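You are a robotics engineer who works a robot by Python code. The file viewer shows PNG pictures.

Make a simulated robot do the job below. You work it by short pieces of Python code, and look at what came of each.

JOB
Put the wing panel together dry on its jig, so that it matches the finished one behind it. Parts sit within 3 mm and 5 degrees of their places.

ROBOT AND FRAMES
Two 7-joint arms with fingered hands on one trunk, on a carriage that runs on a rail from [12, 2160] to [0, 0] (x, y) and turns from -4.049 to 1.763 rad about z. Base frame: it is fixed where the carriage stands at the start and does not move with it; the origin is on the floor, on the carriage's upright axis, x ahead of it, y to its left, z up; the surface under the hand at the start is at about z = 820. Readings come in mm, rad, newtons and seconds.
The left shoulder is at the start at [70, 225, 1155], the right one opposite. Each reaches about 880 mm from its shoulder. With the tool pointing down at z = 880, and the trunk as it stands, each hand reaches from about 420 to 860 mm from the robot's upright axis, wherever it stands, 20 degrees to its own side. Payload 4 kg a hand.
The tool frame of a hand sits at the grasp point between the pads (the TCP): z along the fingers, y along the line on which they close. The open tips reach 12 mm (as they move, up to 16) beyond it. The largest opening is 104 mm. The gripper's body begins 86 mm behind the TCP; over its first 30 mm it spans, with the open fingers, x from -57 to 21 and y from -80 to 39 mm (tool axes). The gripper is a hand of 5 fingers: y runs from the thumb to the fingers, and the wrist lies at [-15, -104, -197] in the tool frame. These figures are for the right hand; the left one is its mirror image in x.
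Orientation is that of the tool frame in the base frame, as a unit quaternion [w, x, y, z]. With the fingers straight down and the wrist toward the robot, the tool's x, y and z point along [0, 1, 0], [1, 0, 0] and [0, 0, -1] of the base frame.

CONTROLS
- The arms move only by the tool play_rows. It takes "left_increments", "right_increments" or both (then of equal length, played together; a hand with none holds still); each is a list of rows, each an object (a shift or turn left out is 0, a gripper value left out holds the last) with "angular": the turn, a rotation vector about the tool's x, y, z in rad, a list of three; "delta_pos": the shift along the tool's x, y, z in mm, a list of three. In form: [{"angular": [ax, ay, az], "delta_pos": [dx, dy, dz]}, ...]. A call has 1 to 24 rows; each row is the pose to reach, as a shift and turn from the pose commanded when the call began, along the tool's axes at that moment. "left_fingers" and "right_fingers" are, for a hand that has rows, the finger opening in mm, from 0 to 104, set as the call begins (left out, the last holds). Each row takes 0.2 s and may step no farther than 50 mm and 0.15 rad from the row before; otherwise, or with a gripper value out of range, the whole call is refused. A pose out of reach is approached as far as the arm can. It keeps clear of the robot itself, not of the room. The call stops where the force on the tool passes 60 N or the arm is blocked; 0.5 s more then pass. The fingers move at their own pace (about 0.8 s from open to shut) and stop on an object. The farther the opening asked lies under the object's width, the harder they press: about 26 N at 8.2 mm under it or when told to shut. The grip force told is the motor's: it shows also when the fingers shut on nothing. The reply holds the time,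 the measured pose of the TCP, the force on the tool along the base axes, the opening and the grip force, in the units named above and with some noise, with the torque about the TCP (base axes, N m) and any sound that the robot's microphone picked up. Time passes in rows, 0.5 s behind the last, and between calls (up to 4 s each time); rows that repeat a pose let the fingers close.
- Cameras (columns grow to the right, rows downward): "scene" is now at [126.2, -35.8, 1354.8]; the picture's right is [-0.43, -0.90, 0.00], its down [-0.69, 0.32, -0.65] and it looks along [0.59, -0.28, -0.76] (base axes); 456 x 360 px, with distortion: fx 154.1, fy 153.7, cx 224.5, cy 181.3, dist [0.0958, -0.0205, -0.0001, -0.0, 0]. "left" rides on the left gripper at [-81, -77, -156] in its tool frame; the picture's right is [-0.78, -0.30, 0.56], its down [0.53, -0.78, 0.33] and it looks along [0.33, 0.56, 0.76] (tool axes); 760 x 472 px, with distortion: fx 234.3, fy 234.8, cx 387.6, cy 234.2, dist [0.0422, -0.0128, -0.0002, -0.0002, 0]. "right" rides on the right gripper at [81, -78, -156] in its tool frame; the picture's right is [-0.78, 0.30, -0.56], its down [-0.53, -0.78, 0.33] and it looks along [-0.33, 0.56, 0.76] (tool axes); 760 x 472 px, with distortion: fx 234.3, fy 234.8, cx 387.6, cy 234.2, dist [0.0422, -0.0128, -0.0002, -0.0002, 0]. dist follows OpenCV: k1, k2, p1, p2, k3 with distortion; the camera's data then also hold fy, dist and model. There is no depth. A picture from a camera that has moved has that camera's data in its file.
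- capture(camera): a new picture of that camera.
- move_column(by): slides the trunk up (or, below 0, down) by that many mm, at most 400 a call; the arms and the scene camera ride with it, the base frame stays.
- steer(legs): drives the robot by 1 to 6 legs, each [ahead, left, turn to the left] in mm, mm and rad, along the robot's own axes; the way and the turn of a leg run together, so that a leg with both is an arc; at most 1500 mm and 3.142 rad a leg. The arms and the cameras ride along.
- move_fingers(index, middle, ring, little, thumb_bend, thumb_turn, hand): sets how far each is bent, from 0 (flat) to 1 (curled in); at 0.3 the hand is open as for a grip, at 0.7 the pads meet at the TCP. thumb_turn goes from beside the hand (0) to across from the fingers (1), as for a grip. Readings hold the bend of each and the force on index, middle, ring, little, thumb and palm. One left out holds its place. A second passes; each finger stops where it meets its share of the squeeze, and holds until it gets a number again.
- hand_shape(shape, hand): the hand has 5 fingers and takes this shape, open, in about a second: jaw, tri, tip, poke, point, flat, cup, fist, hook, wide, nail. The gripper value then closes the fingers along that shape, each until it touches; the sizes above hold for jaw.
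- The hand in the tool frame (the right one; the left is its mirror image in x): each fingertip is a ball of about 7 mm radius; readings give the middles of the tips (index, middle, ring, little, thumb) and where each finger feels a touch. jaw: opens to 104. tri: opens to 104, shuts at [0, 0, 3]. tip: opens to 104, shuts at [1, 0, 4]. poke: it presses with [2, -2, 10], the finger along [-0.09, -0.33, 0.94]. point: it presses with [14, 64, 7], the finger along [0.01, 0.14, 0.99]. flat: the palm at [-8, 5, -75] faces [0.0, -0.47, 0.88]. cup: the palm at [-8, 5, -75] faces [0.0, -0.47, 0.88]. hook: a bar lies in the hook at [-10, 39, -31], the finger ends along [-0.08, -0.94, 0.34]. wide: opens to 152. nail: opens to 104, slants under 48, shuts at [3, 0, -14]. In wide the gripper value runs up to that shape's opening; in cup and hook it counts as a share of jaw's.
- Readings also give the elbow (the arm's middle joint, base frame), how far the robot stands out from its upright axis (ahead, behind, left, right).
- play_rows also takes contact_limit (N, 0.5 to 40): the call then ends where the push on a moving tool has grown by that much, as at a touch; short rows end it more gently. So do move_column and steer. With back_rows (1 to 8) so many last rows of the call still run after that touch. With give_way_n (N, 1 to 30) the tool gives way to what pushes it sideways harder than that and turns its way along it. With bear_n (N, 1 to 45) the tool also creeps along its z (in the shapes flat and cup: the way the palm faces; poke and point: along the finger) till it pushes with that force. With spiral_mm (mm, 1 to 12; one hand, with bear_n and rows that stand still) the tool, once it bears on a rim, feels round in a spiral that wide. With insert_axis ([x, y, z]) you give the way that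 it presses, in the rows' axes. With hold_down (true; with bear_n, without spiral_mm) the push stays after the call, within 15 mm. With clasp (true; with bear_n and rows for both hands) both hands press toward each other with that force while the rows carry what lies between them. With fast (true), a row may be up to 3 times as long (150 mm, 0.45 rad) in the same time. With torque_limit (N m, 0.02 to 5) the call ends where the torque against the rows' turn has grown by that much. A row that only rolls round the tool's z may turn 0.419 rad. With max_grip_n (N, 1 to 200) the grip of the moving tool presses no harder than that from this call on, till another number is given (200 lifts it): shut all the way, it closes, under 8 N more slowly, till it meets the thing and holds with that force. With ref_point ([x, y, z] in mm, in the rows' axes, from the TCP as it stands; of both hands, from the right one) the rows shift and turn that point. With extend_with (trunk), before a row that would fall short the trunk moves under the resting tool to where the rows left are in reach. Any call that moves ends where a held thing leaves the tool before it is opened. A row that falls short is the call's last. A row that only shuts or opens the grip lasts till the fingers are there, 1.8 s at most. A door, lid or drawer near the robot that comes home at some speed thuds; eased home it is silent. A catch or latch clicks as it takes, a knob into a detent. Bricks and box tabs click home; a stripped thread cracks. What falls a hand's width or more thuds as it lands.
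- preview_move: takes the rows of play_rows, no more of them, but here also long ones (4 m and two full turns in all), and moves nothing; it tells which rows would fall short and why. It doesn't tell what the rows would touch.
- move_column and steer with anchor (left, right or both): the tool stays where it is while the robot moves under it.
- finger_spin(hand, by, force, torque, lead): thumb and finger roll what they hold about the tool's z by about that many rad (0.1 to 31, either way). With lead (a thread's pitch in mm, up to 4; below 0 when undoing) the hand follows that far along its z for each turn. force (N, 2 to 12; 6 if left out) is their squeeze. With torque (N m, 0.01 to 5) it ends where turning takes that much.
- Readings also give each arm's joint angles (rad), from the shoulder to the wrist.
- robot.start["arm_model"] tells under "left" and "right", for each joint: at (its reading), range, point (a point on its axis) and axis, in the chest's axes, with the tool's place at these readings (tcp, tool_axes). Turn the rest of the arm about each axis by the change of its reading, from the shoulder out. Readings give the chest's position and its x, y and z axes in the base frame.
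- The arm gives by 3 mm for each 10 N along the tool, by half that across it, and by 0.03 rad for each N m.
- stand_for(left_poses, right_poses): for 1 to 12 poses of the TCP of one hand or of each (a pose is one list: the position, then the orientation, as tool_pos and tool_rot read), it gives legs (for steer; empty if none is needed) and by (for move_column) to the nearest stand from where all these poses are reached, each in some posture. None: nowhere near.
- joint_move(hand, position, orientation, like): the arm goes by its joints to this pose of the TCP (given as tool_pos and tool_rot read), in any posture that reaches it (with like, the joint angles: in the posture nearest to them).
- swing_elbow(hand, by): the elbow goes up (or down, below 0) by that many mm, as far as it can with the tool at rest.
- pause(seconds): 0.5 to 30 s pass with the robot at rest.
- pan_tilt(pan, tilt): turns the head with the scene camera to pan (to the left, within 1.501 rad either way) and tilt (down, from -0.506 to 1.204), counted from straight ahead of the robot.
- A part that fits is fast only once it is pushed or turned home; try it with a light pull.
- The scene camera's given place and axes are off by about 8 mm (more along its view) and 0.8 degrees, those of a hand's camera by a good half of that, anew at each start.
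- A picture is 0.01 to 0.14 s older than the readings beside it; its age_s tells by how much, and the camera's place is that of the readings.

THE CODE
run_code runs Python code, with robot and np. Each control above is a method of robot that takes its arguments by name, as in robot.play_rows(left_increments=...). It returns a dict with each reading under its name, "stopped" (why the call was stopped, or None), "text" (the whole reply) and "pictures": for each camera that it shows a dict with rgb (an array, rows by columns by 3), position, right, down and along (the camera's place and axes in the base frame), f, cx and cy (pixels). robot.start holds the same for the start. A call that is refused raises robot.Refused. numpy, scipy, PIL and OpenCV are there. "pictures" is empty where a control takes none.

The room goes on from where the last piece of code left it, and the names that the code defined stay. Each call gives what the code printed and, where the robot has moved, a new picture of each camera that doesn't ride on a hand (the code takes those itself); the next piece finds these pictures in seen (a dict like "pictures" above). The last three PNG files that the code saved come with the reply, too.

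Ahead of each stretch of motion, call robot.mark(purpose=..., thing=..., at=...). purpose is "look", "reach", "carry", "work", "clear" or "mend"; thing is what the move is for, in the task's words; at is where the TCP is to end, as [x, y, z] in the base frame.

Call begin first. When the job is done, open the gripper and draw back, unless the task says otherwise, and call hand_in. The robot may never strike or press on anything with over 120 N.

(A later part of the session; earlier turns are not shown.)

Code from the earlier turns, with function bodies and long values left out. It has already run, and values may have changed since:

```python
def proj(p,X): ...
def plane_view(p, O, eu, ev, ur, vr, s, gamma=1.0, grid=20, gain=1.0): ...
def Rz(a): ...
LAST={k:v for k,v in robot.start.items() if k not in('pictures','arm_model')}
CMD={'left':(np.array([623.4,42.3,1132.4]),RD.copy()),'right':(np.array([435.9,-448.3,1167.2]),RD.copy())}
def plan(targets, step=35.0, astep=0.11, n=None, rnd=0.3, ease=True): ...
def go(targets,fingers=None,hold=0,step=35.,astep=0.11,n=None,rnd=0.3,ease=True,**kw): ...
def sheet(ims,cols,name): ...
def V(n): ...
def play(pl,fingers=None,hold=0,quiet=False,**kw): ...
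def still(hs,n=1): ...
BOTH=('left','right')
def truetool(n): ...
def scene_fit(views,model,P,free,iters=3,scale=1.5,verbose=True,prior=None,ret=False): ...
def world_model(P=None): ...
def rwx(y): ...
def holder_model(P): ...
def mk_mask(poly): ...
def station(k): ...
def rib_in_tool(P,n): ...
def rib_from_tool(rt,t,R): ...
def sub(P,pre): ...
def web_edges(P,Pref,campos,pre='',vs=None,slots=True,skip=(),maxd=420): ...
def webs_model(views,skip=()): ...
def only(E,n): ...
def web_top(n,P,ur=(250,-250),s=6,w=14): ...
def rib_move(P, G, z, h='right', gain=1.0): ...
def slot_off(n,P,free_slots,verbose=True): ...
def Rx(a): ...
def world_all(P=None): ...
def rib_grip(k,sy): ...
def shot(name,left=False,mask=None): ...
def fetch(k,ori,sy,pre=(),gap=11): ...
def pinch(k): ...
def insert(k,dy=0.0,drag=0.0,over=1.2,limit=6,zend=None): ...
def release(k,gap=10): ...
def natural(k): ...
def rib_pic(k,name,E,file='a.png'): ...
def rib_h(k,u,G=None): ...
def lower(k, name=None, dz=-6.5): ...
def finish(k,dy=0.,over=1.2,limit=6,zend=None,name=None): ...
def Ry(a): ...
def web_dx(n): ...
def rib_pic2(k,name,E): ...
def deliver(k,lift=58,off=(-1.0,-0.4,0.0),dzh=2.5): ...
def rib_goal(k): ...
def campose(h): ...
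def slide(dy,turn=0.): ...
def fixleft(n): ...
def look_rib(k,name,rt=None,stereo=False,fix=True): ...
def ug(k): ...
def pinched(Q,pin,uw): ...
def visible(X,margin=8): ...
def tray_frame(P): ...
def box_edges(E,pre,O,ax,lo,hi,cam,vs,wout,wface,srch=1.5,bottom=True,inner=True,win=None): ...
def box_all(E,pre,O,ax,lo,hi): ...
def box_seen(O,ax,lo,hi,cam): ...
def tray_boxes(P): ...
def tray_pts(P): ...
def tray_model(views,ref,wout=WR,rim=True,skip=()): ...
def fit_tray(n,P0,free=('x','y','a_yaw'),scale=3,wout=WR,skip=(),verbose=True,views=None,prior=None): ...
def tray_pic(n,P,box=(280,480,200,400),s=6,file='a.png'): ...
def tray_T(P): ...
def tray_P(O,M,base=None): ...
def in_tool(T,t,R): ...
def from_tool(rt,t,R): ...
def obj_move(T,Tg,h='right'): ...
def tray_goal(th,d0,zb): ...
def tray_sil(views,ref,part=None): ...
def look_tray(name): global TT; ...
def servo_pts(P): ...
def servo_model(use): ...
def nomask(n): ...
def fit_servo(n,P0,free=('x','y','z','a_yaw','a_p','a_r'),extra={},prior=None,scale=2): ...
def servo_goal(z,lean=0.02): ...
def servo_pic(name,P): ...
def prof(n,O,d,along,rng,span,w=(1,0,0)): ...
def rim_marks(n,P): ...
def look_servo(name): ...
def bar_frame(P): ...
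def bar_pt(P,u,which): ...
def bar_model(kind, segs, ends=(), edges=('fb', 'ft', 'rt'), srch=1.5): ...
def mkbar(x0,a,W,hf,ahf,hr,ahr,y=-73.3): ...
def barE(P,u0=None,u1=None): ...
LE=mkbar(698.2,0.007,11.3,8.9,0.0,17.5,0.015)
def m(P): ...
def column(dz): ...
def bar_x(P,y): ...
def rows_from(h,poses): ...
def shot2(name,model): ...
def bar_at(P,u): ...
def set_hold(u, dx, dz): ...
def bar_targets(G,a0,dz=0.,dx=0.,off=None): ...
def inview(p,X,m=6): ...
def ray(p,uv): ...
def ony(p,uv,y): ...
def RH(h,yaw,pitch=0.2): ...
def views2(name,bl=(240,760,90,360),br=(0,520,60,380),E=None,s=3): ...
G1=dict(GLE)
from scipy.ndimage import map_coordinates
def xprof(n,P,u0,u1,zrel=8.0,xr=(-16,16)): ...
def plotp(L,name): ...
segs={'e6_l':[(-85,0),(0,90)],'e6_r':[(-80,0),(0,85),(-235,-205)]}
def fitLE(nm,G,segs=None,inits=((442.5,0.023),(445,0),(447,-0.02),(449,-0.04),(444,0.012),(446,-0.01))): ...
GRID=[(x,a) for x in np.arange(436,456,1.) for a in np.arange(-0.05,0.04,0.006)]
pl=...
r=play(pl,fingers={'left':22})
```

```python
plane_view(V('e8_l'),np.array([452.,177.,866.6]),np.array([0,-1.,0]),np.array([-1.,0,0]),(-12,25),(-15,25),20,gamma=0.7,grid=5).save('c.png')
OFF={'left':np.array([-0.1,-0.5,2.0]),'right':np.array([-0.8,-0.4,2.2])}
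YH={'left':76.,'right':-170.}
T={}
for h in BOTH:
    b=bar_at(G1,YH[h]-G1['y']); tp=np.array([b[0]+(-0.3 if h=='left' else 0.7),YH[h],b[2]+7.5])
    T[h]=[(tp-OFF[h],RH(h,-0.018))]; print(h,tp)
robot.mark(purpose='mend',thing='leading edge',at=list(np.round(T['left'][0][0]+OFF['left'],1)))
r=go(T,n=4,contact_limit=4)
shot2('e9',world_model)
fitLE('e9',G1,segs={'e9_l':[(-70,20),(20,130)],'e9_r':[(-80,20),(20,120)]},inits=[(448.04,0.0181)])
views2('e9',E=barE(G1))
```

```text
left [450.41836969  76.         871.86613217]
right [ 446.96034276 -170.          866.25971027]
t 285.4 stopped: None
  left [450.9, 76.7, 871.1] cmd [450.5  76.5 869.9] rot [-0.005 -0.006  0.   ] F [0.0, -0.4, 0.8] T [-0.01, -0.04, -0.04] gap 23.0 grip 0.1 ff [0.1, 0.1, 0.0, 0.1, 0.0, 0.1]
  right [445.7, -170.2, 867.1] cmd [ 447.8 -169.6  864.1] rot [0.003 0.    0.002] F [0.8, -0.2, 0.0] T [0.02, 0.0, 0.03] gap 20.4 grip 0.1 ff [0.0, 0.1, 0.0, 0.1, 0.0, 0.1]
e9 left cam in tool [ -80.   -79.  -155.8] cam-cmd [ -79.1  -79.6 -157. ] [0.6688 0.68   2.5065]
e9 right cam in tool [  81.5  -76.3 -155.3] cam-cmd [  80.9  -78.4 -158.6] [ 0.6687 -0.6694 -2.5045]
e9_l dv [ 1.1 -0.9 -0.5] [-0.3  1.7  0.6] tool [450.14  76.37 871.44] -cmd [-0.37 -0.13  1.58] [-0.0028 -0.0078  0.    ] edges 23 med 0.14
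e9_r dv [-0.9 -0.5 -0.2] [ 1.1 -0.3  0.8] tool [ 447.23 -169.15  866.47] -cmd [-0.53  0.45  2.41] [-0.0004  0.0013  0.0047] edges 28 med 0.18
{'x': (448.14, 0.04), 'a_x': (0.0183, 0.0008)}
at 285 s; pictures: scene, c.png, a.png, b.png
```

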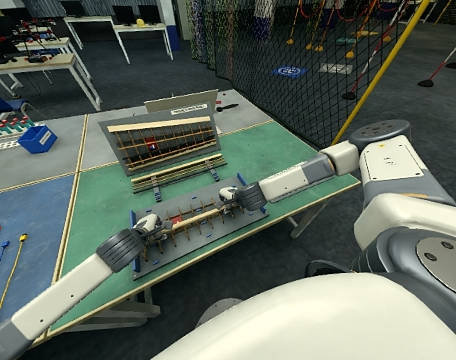

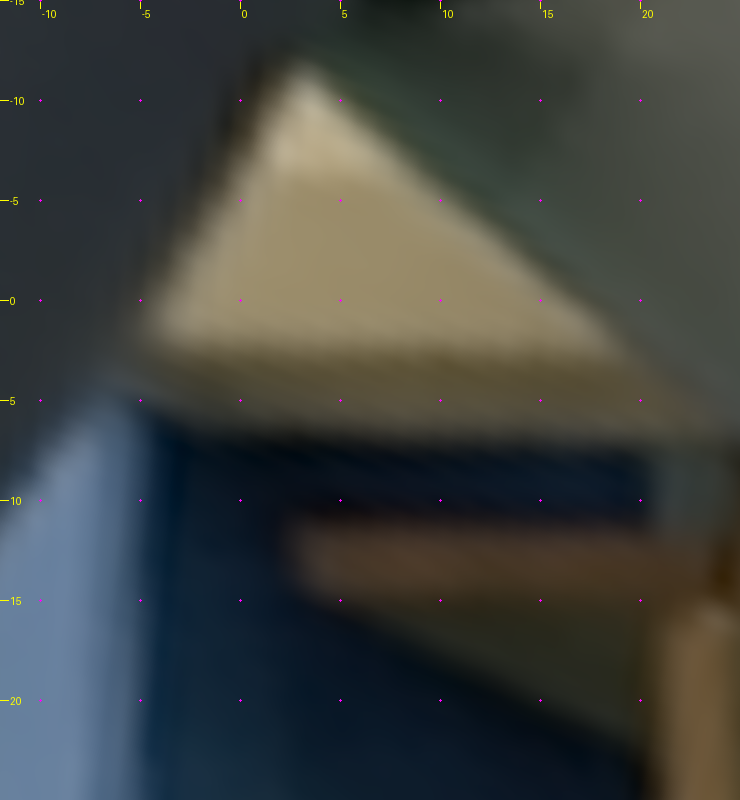

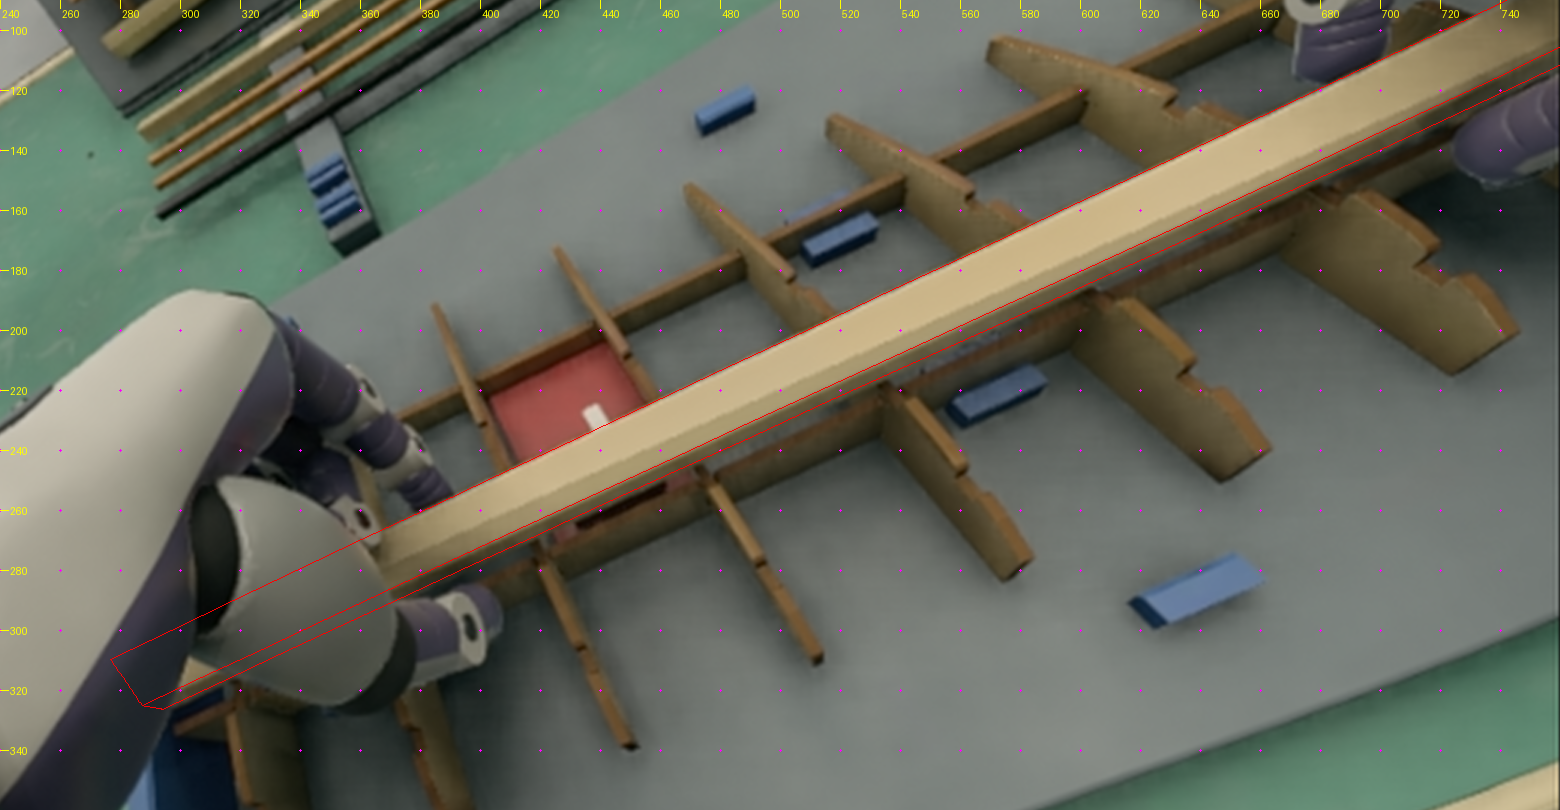

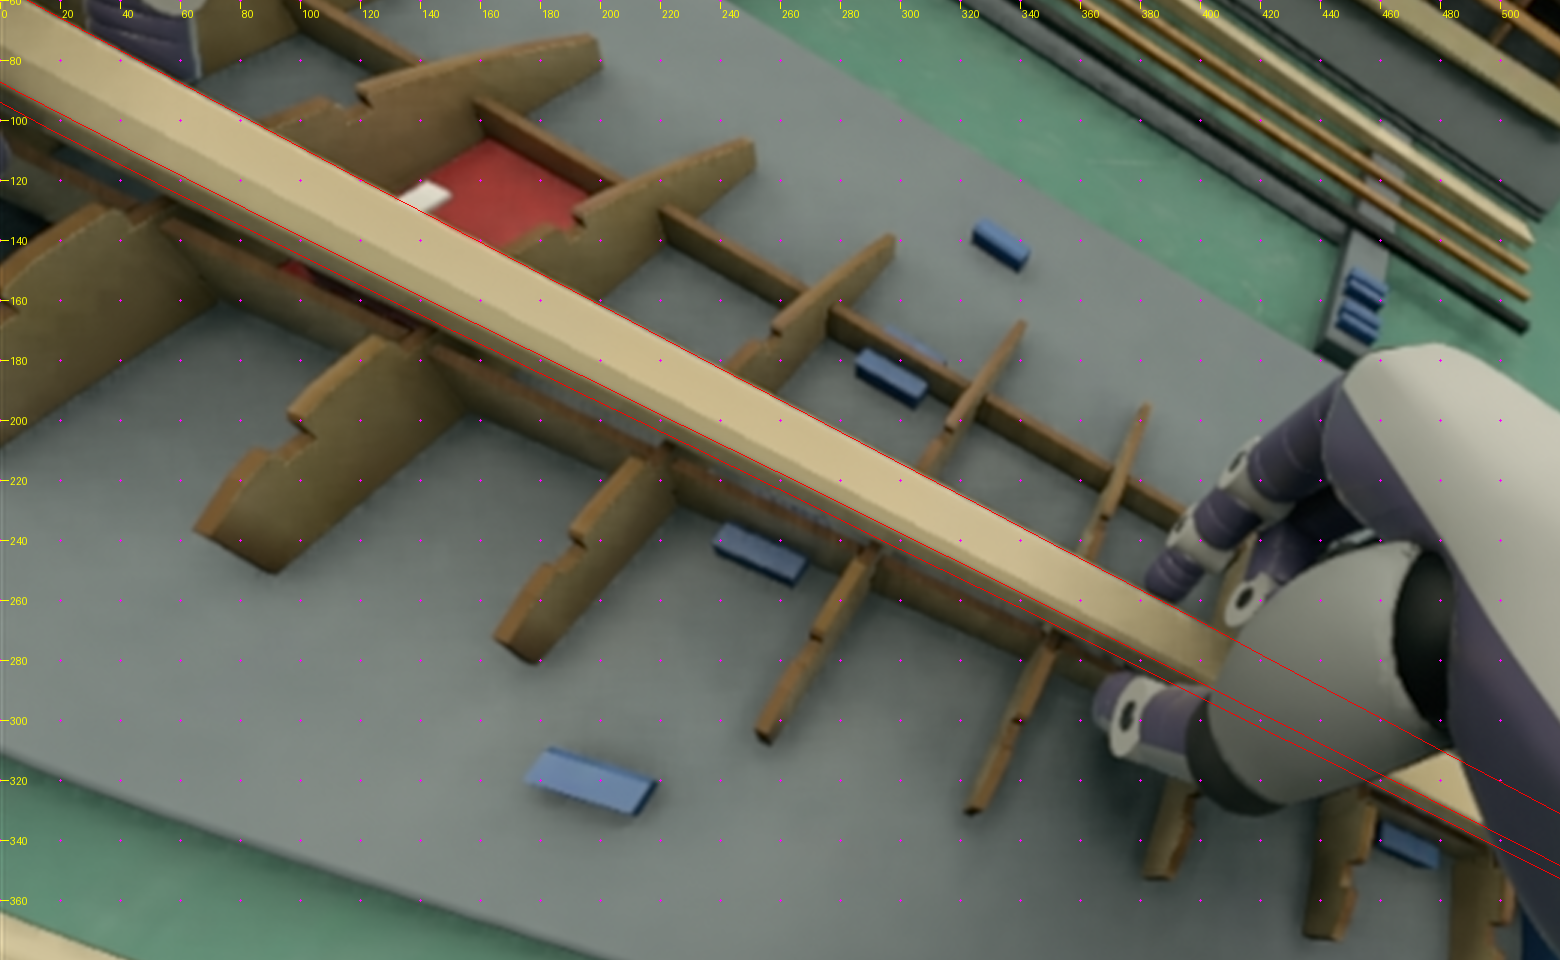

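```python
robot.mark(purpose='mend',thing='leading edge',at=[450.1,76.4,871.4])
r=play(still(BOTH,1),fingers={'left':0,'right':0},max_grip_n=7.8)
for h in BOTH: print(h,r[h+'_fingertips'][0],r[h+'_fingertips'][4],r.get(h+'_touch'))
shot2('e10',world_model)
G2=dict(G1)
fitLE('e10',G2,segs={'e10_l':[(-70,20),(20,130)],'e10_r':[(-80,20),(20,120)]},inits=GRID)
plotp([('rack l u60..90',xprof('e2_l',LE,60,90)),('now l',xprof('e10_l',G2,60,90)),('now r',xprof('e10_r',G2,-80,-55))],'c.png')
views2('e10',E=barE(G2))
```

```text
t 286.9 stopped: None
  left [451.0, 76.7, 871.0] cmd [450.5  76.5 869.9] rot [-0.004 -0.005 -0.   ] F [0.5, 0.3, -0.6] T [-0.01, -0.01, 0.01] gap 8.5 grip 7.8 ff [7.2, 0.1, 0.1, 0.0, 7.2, 0.0]
  right [445.7, -170.5, 867.1] cmd [ 447.8 -169.6  864.1] rot [0.001 0.002 0.003] F [0.0, -0.8, -0.1] T [0.04, 0.0, -0.02] gap 10.6 grip 7.8 ff [6.3, 0.0, 0.0, 0.0, 6.3, 0.0]
  * left_mean force [-0.06, 0.07, 0.26]
  * left_touch [[-1.2, 7.4, 3.6], None, None, None, [0.0, -5.6, 3.0]]
  * right_mean force [0.07, -0.23, 0.09]
  * right_touch [[0.6, 6.5, 5.4], None, None, None, [1.3, -4.8, 3.1]]
left [-0.5, 11.4, 4.7] [0.2, -11.1, 2.1] [[-1.2, 7.4, 3.6], None, None, None, [0.0, -5.6, 3.0]]
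right [1.9, 11.0, 3.7] [0.3, -11.0, 2.4] [[0.6, 6.5, 5.4], None, None, None, [1.3, -4.8, 3.1]]
e10 left cam in tool [ -79.9  -79.3 -155.8] cam-cmd [ -79.2  -79.6 -156.9] [0.6694 0.6797 2.5068]
e10 right cam in tool [  81.5  -76.5 -155.1] cam-cmd [  80.8  -78.4 -158.5] [ 0.6696 -0.6691 -2.505 ]
e10_l dv [ 0.9 -1.1 -0.5] [0.1 1.  0.5] tool [450.2   76.36 871.4 ] -cmd [-0.31 -0.14  1.53] [-0.0029 -0.007   0.0003] edges 26 med 0.14
e10_r dv [-0.8 -0.5 -0.2] [1.1 0.2 1.3] tool [ 447.18 -169.43  866.46] -cmd [-0.58  0.17  2.4 ] [-0.0007  0.0018  0.0045] edges 28 med 0.2
{'x': (450.15, 0.05), 'a_x': (0.0177, 0.0008)}
at 287 s; pictures: scene, c.png, a.png, b.png
```

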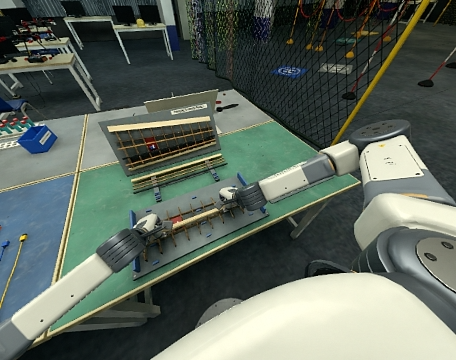

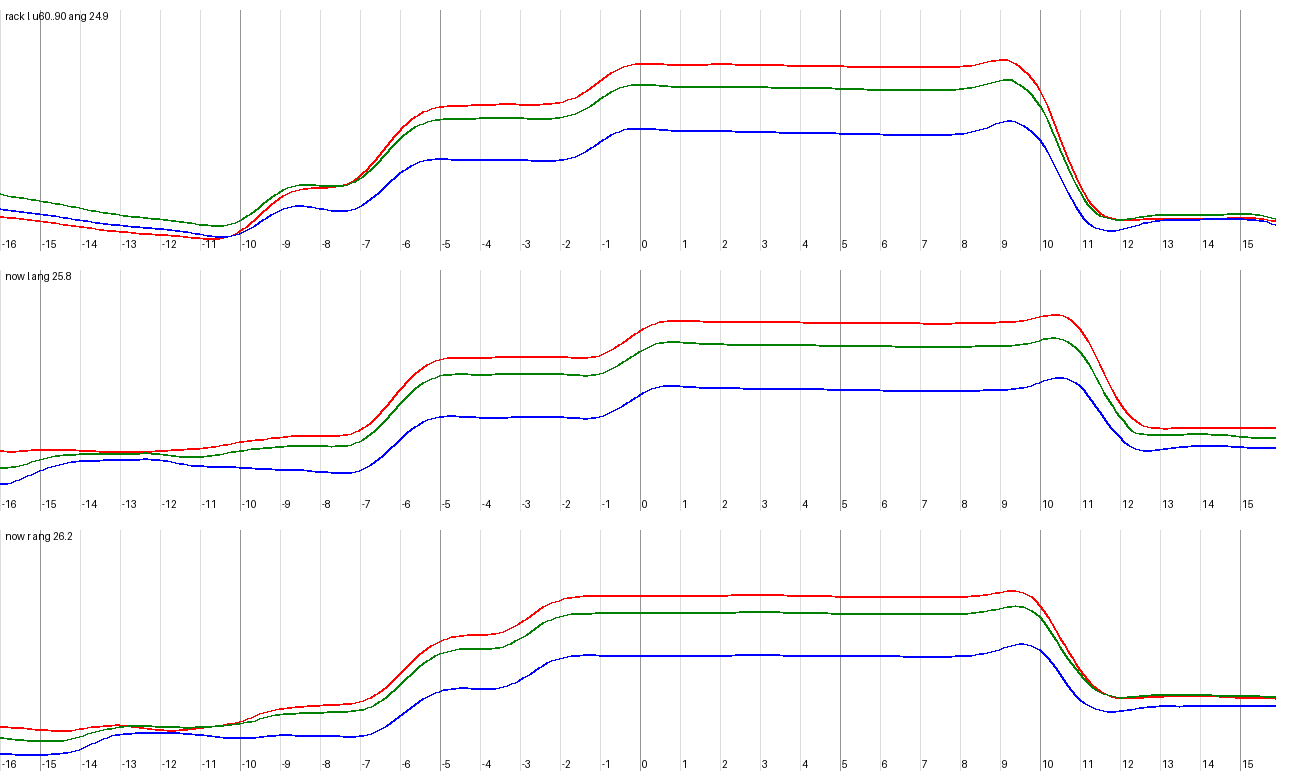

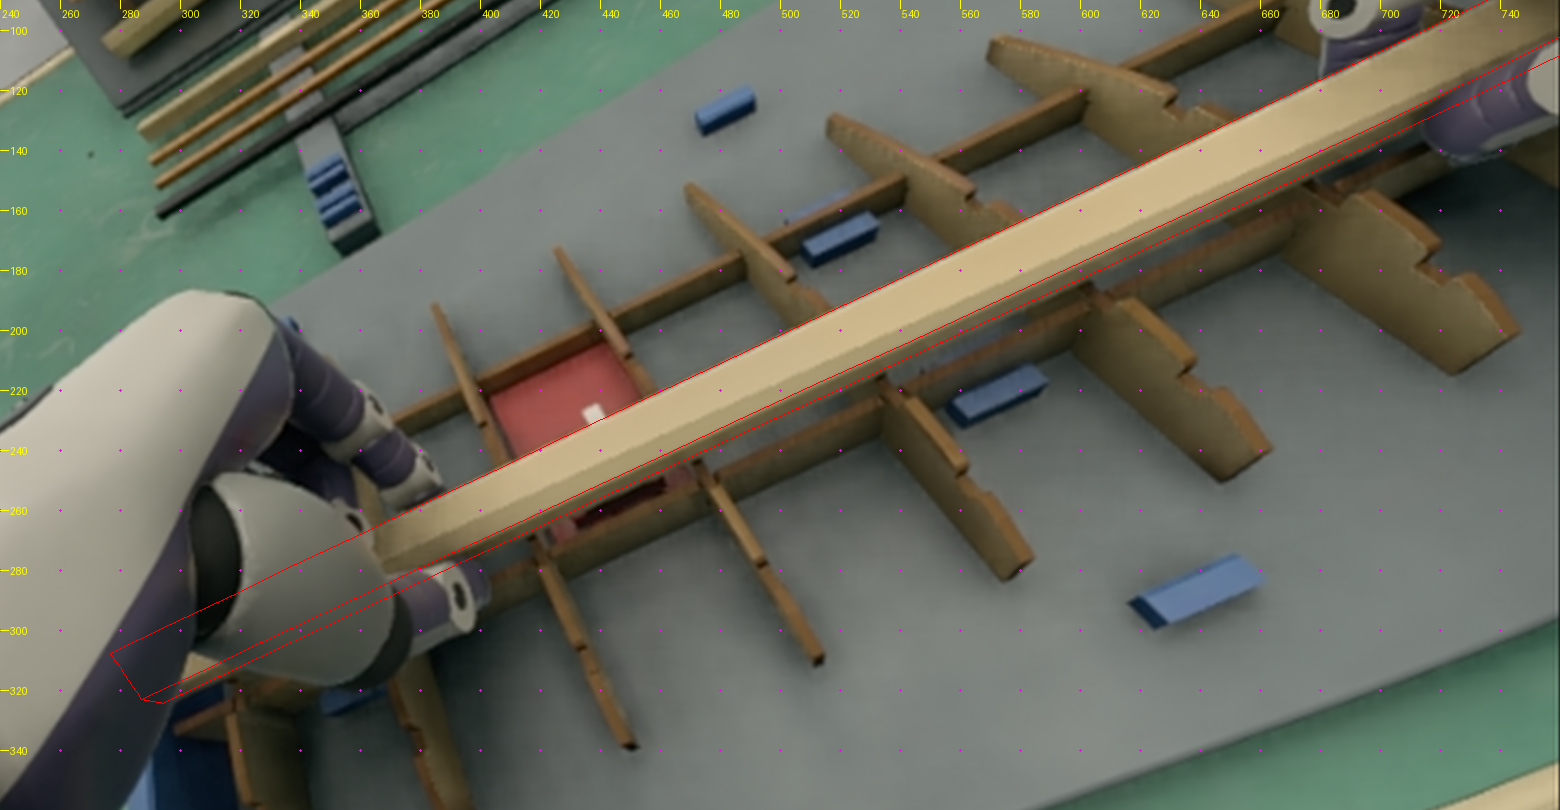

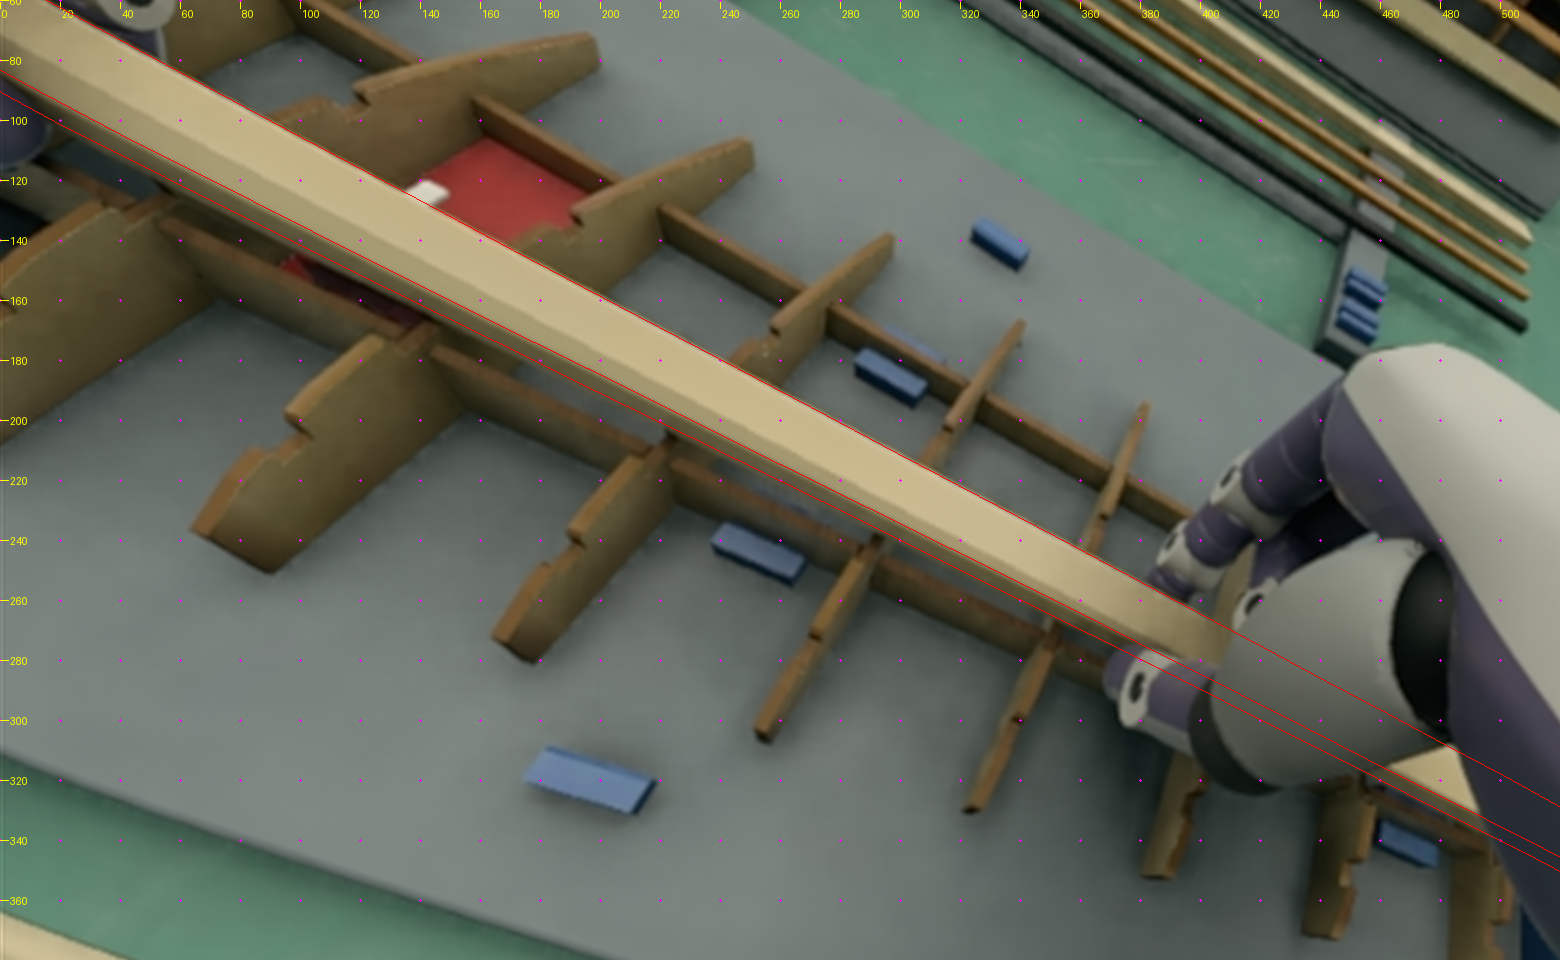

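```python
OFF={'left':np.array([-0.3,-0.1,1.5]),'right':np.array([-0.6,0.2,2.4])}
base={h:(CMD[h][0].copy(),CMD[h][1].copy()) for h in BOTH}
# bar frame at grip (hand based): centre, slope
ctr0=np.array([448.9,-71.7,861.0]); ax0=0.0122; az0=0.0228
def le_t(x,z,ax,az,y=-71.45,off=OFF):
    Rw=Rz(-ax)@Rx(az)@(Rz(-ax0)@Rx(az0)).T
    return {h:(np.array([x,y,z])+Rw@(base[h][0]+OFF0[h]-ctr0)-off[h],Rw@base[h][1]) for h in BOTH}
OFF0={h:OFF[h].copy() for h in BOTH}
W=[le_t(447,866.5,0.010,0.0228,-71.7),le_t(405,866,-0.02,0.02,-71.5),le_t(385.8,856.5,-0.035,0.012)]
for w in W: print({h:np.round(w[h][0],1) for h in BOTH})
robot.mark(purpose='carry',thing='leading edge',at=list(np.round(W[-1]['left'][0]+OFF['left'],1)))
r=go({h:[w[h] for w in W] for h in BOTH},step=9)
for h in BOTH: print(h,r[h+'_fingertips'][0],r[h+'_fingertips'][4],r.get(h+'_touch'))
shot2('e11',world_model)
G3=dict(G2); G3.update(z=856.5,a_z=0.012,y=-71.45)
GR2=[(x,a) for x in np.arange(380,394,1.) for a in np.arange(-0.05,-0.02,0.005)]
fitLE('e11',G3,segs={'e11_l':[(-70,20),(20,130)],'e11_r':[(-80,20),(20,120)]},inits=GR2)
views2('e11',E=barE(G3))
```

```text
{'left': array([448.3,  76.5, 875.4]), 'right': array([ 446.1, -169.6,  869.6])}
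{'left': array([401.8,  76.7, 874.5]), 'right': array([ 407. , -169.4,  869.3])}
{'left': array([380.4,  76.8, 863.8]), 'right': array([ 389.3, -169.3,  860.6])}
t 289.9 stopped: None
  left [379.0, 74.9, 863.2] cmd [380.4  76.8 863.8] rot [-0.002  0.     0.002] F [0.7, -2.0, 0.5] T [0.0, -0.01, 0.0] gap 9.0 grip 7.8 ff [7.3, 0.1, 0.0, 0.0, 7.2, 0.0]
  right [387.7, -168.9, 863.3] cmd [ 389.3 -169.3  860.6] rot [ 0.003 -0.     0.002] F [-0.6, 1.6, -1.4] T [0.0, 0.0, 0.02] gap 9.7 grip 7.8 ff [5.5, 0.0, 0.1, 0.0, 5.6, 0.0]
  * left_touch [[-1.1, 7.6, 3.5], None, None, None, [0.3, -4.0, 3.1]]
  * right_touch [[1.0, 6.5, 3.1], None, None, None, [1.8, -4.8, 2.6]]
left [-1.5, 11.6, 3.7] [0.3, -10.0, 3.2] [[-1.1, 7.6, 3.5], None, None, None, [0.3, -4.0, 3.1]]
right [1.9, 11.0, 3.7] [1.0, -10.1, 1.7] [[1.0, 6.5, 3.1], None, None, None, [1.8, -4.8, 2.6]]
e11 left cam in tool [ -81.3  -79.3 -155.8] cam-cmd [ -82.8  -80.6 -155. ] [0.6712 0.6719 2.5085]
e11 right cam in tool [  80.9  -77.9 -154.8] cam-cmd [  81.1  -79.5 -157.7] [ 0.6685 -0.6707 -2.5079]
e11_l dv [-0.4 -0.7  0.3] [0.9 4.7 1.3] tool [378.75  75.16 863.81] -cmd [-1.67 -1.59  0.04] [ 0.0022 -0.0026  0.0038] edges 18 med 0.1
e11_r dv [-3.5 -0.6  0.5] [ -4.  -15.2  -1.1] tool [ 388.9  -168.2   861.92] -cmd [-0.37  1.06  1.3 ] [-0.0075 -0.0109 -0.0043] edges 17 med 0.43
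{'x': (386.68, 0.05), 'a_x': (-0.0351, 0.0008)}
at 290 s; pictures: scene, a.png, b.png
```

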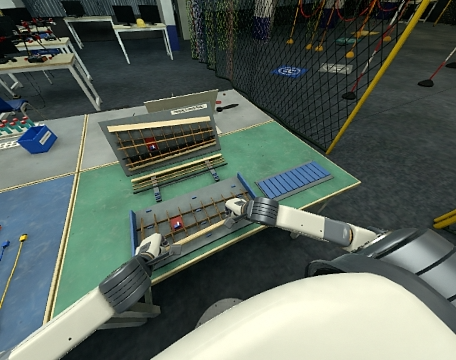

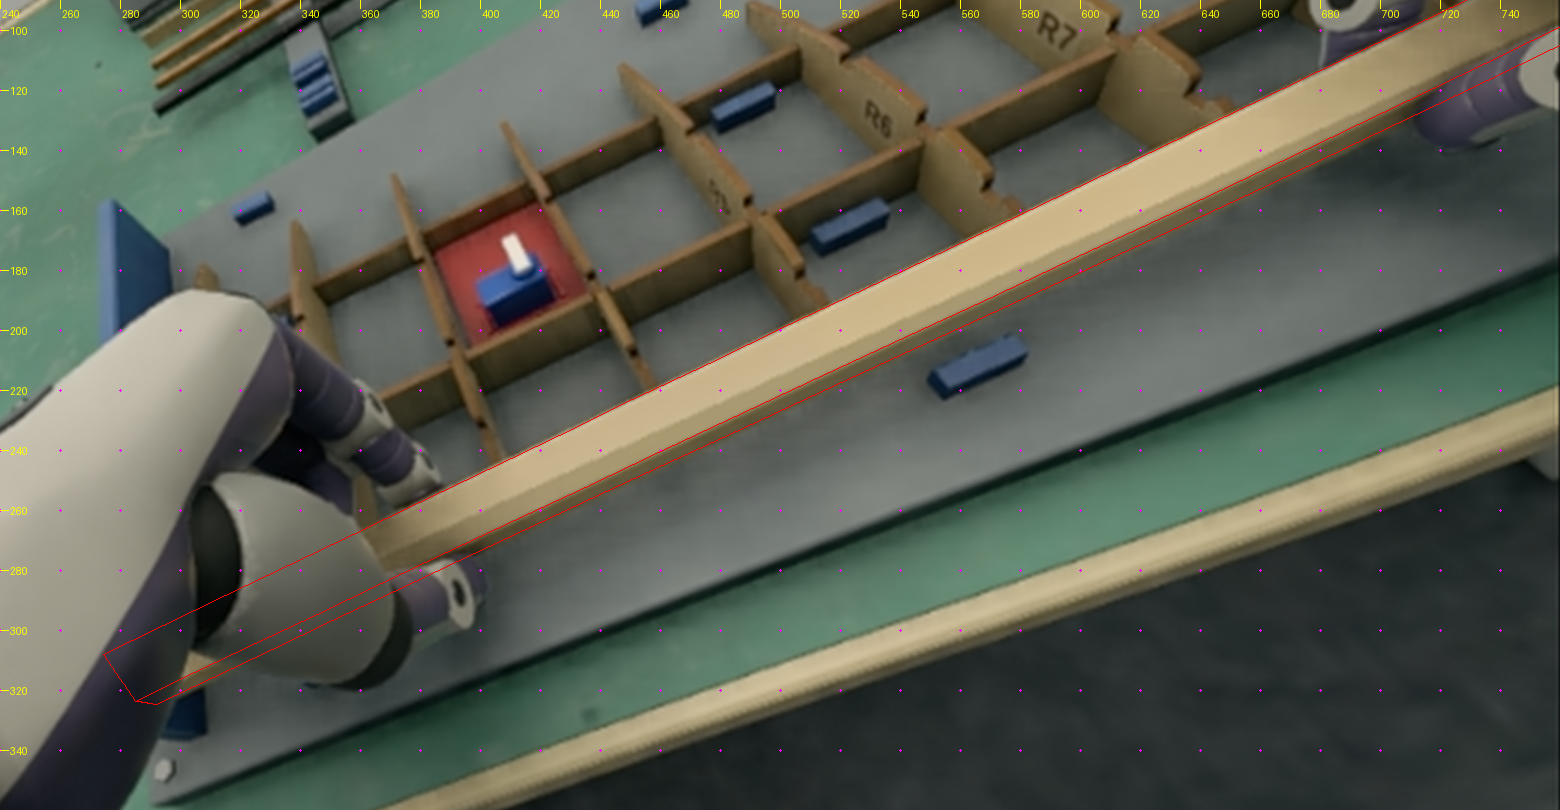

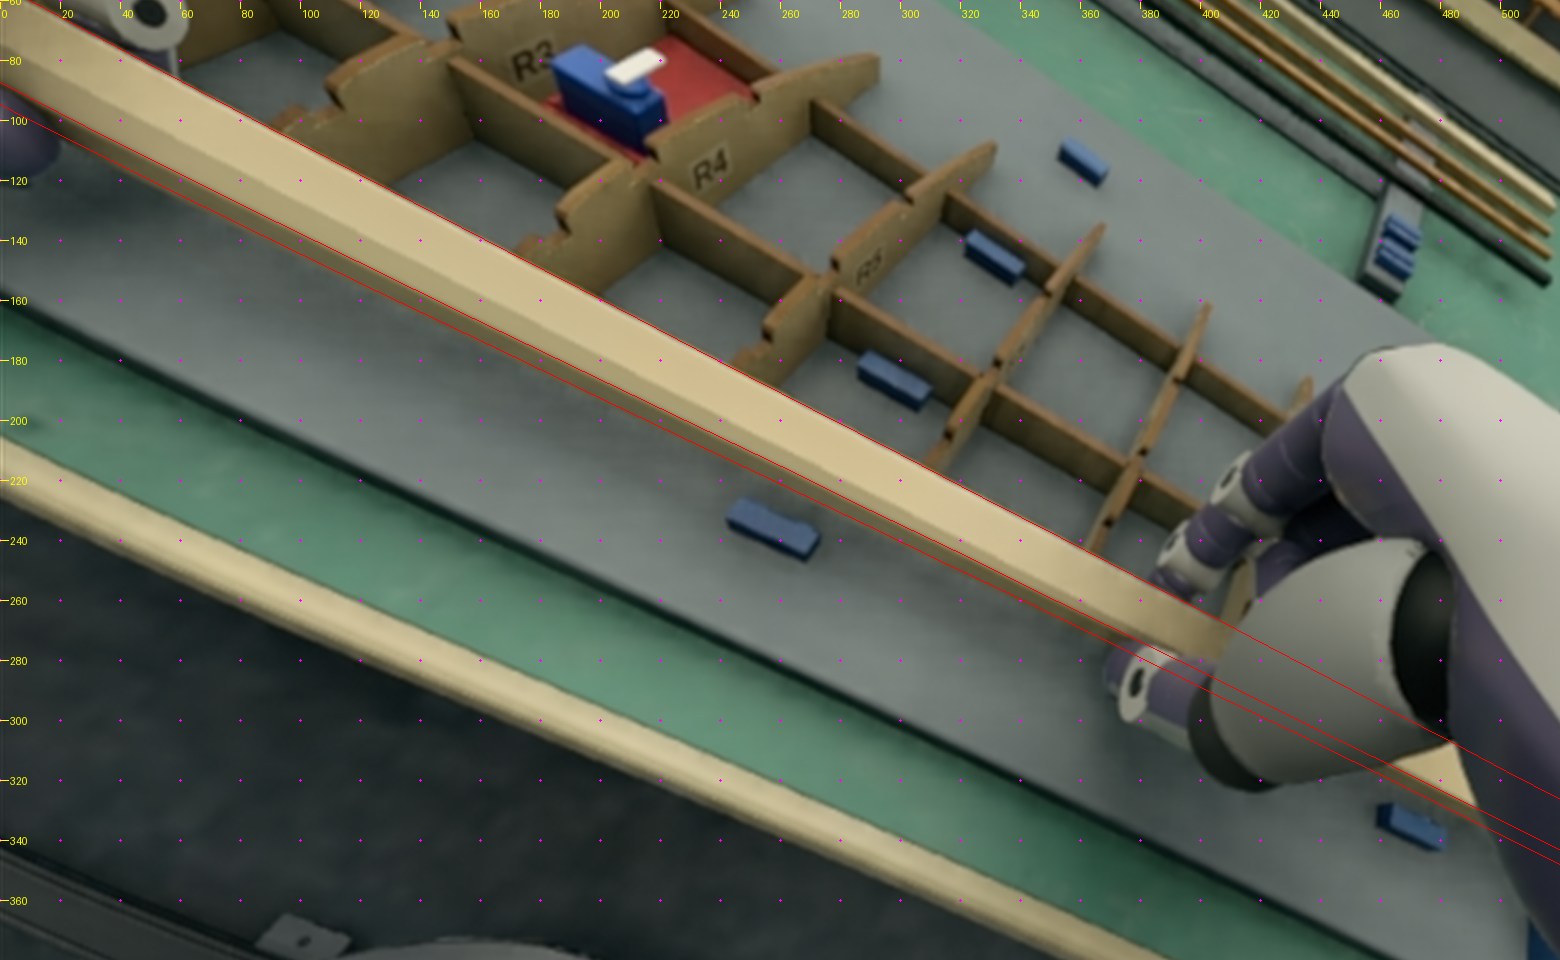

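```python
def tipw(n,i):
    p,R=truetool(n); h='left' if n[-1]=='l' else 'right'
    return p+R@np.array(V(n)['read'][h+'_fingertips'][i] if h+'_fingertips' in V(n).get('read',{}) else LAST[h+'_fingertips'][i])
ims=[]
for own in ('l','r'):
    c=tipw('e11_'+own,4); print(own,c)
    for cam in ('l','r'):
        p=V('e11_'+cam); d=c-p['position']; d[1]=0; d/=np.linalg.norm(d)
        ev=-np.array([-d[2],0,d[0]]); eu=np.array([0.035,-1,0.]); eu/=np.linalg.norm(eu)
        print(cam,np.degrees(np.arctan2(d[0],-d[2])))
        ims.append(plane_view(p,c,eu,ev,(-30,30),(-28,14),12,gamma=0.7,grid=5))
sheet(ims,2,'a.png')
```

```text
l [368.78084779  74.46606792 860.58715632]
l 21.5078160257351
r 20.756364318006355
r [ 378.78754168 -167.16110307  860.31558392]
l 24.19762052088484
r 23.749976429132374
at 290 s; pictures: a.png
```

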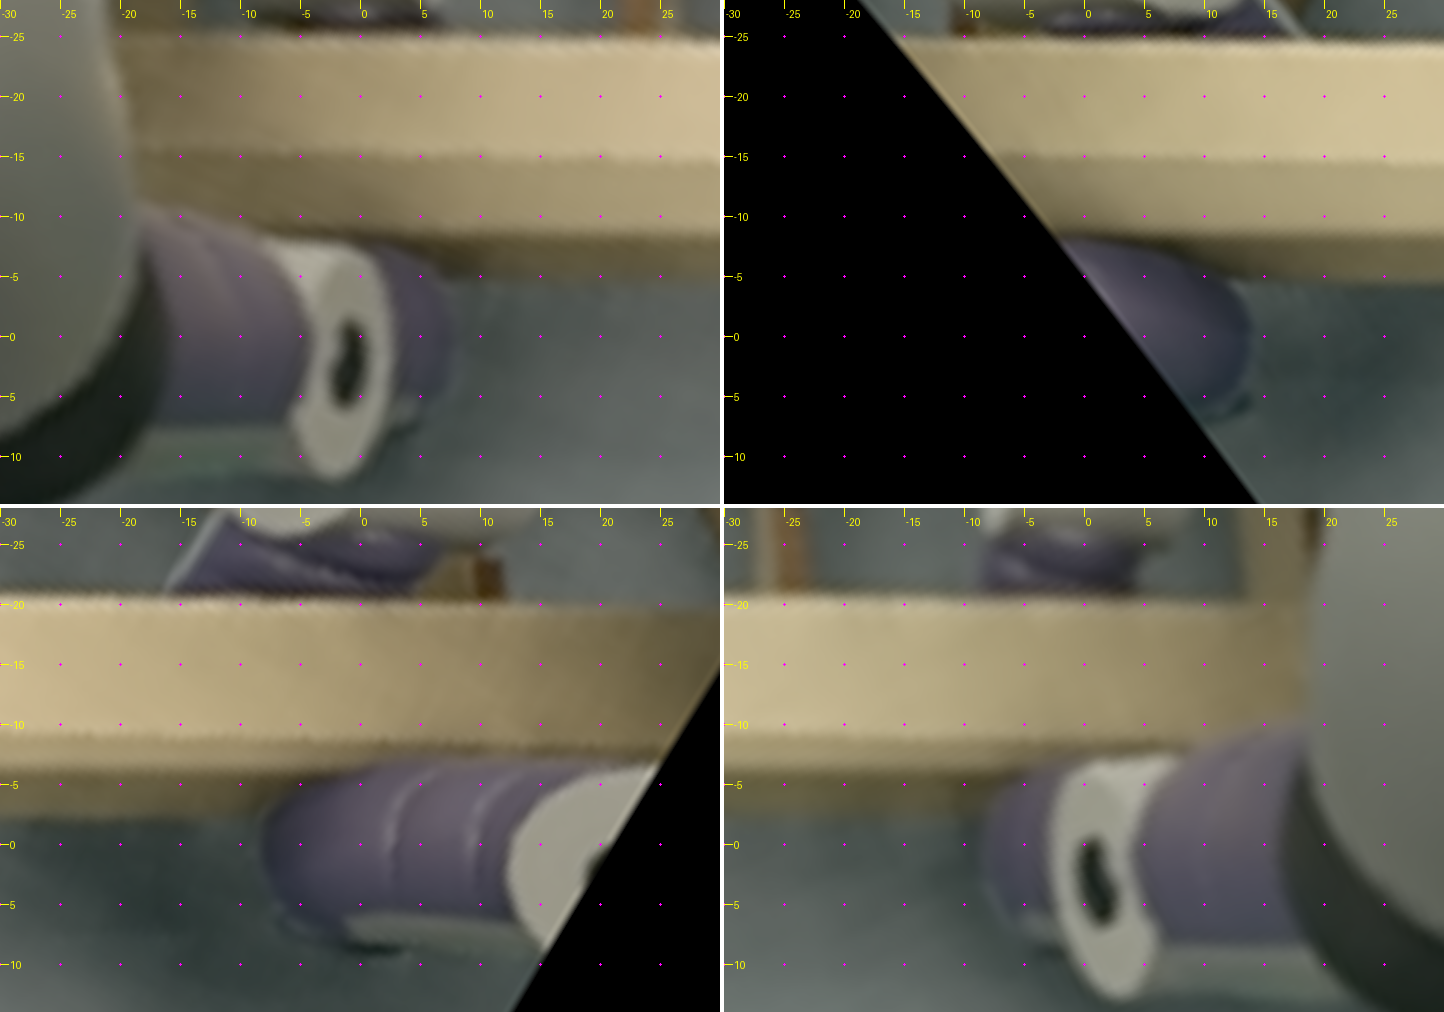

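```python
T={'left':[(CMD['left'][0]+[0.4,-0.6,-18.1],Rx(-0.006)@CMD['left'][1])],'right':[(CMD['right'][0]+[0,0.6,-16.8],Rx(-0.006)@CMD['right'][1])]}
robot.mark(purpose='carry',thing='leading edge',at=[379.2,75,845.7])
r=go(T,n=6,contact_limit=3.5)
for h in BOTH: print(h,r[h+'_fingertips'][0],r[h+'_fingertips'][4],r.get(h+'_touch'))
shot2('e12',world_model)
G3.update(z=838.7,a_z=0.006)
fitLE('e12',G3,segs={'e12_l':[(-70,20),(20,130)],'e12_r':[(-80,20),(20,120)]},inits=GR2)
views2('e12',E=barE(G3))
```

```text
t 291.3 stopped: None
  left [380.0, 75.5, 853.6] cmd [380.8  76.2 845.7] rot [0.004 0.001 0.002] F [-0.1, -1.9, -0.5] T [0.01, 0.0, 0.02] gap 9.0 grip 7.7 ff [7.3, 0.0, 0.1, 0.1, 7.1, 0.1]
  right [390.0, -169.9, 855.5] cmd [ 389.3 -168.7  843.8] rot [0.009 0.011 0.004] F [-0.6, 2.5, 0.3] T [-0.02, 0.02, 0.02] gap 9.7 grip 7.8 ff [5.7, 0.0, 0.0, 0.1, 5.7, 0.2]
  * left_touch [[-0.6, 9.1, 4.0], None, None, None, [-0.5, -3.4, 2.9]]
  * right_touch [[1.0, 6.7, 3.3], None, None, None, [1.6, -4.5, 3.2]]
  * right hand out of reach, approached as far as the arm can row 4 (row 4: joint 5 at its end (1 is at the shoulder); short by 6.0 mm and 0.017 rad)
left [-1.5, 11.6, 3.7] [-0.9, -9.9, 3.3] [[-0.6, 9.1, 4.0], None, None, None, [-0.5, -3.4, 2.9]]
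right [1.9, 11.0, 3.7] [1.0, -10.1, 1.7] [[1.0, 6.7, 3.3], None, None, None, [1.6, -4.5, 3.2]]
e12 left cam in tool [ -81.1  -79.3 -154.8] cam-cmd [ -84.3  -80.  -162.1] [0.6788 0.6688 2.5068]
e12 right cam in tool [  81.   -78.2 -155.5] cam-cmd [  80.2  -75.9 -168.9] [ 0.6567 -0.6654 -2.511 ]
e12_l dv [-0.2  0.3 -0. ] [-1.2  2.9  0.6] tool [378.85  75.48 852.84] -cmd [-1.97 -0.67  7.17] [ 0.0066 -0.0025  0.0028] edges 20 med 0.13
e12_r dv [-0.9  0.2 -0.7] [ 0.9 -1.3 -0.5] tool [ 389.63 -169.59  855.5 ] -cmd [ 0.36 -0.93 11.69] [0.0082 0.0063 0.0029] edges 18 med 0.11
{'x': (392.69, 0.05), 'a_x': (-0.0425, 0.0008)}
at 291 s; pictures: scene, a.png, b.png
```

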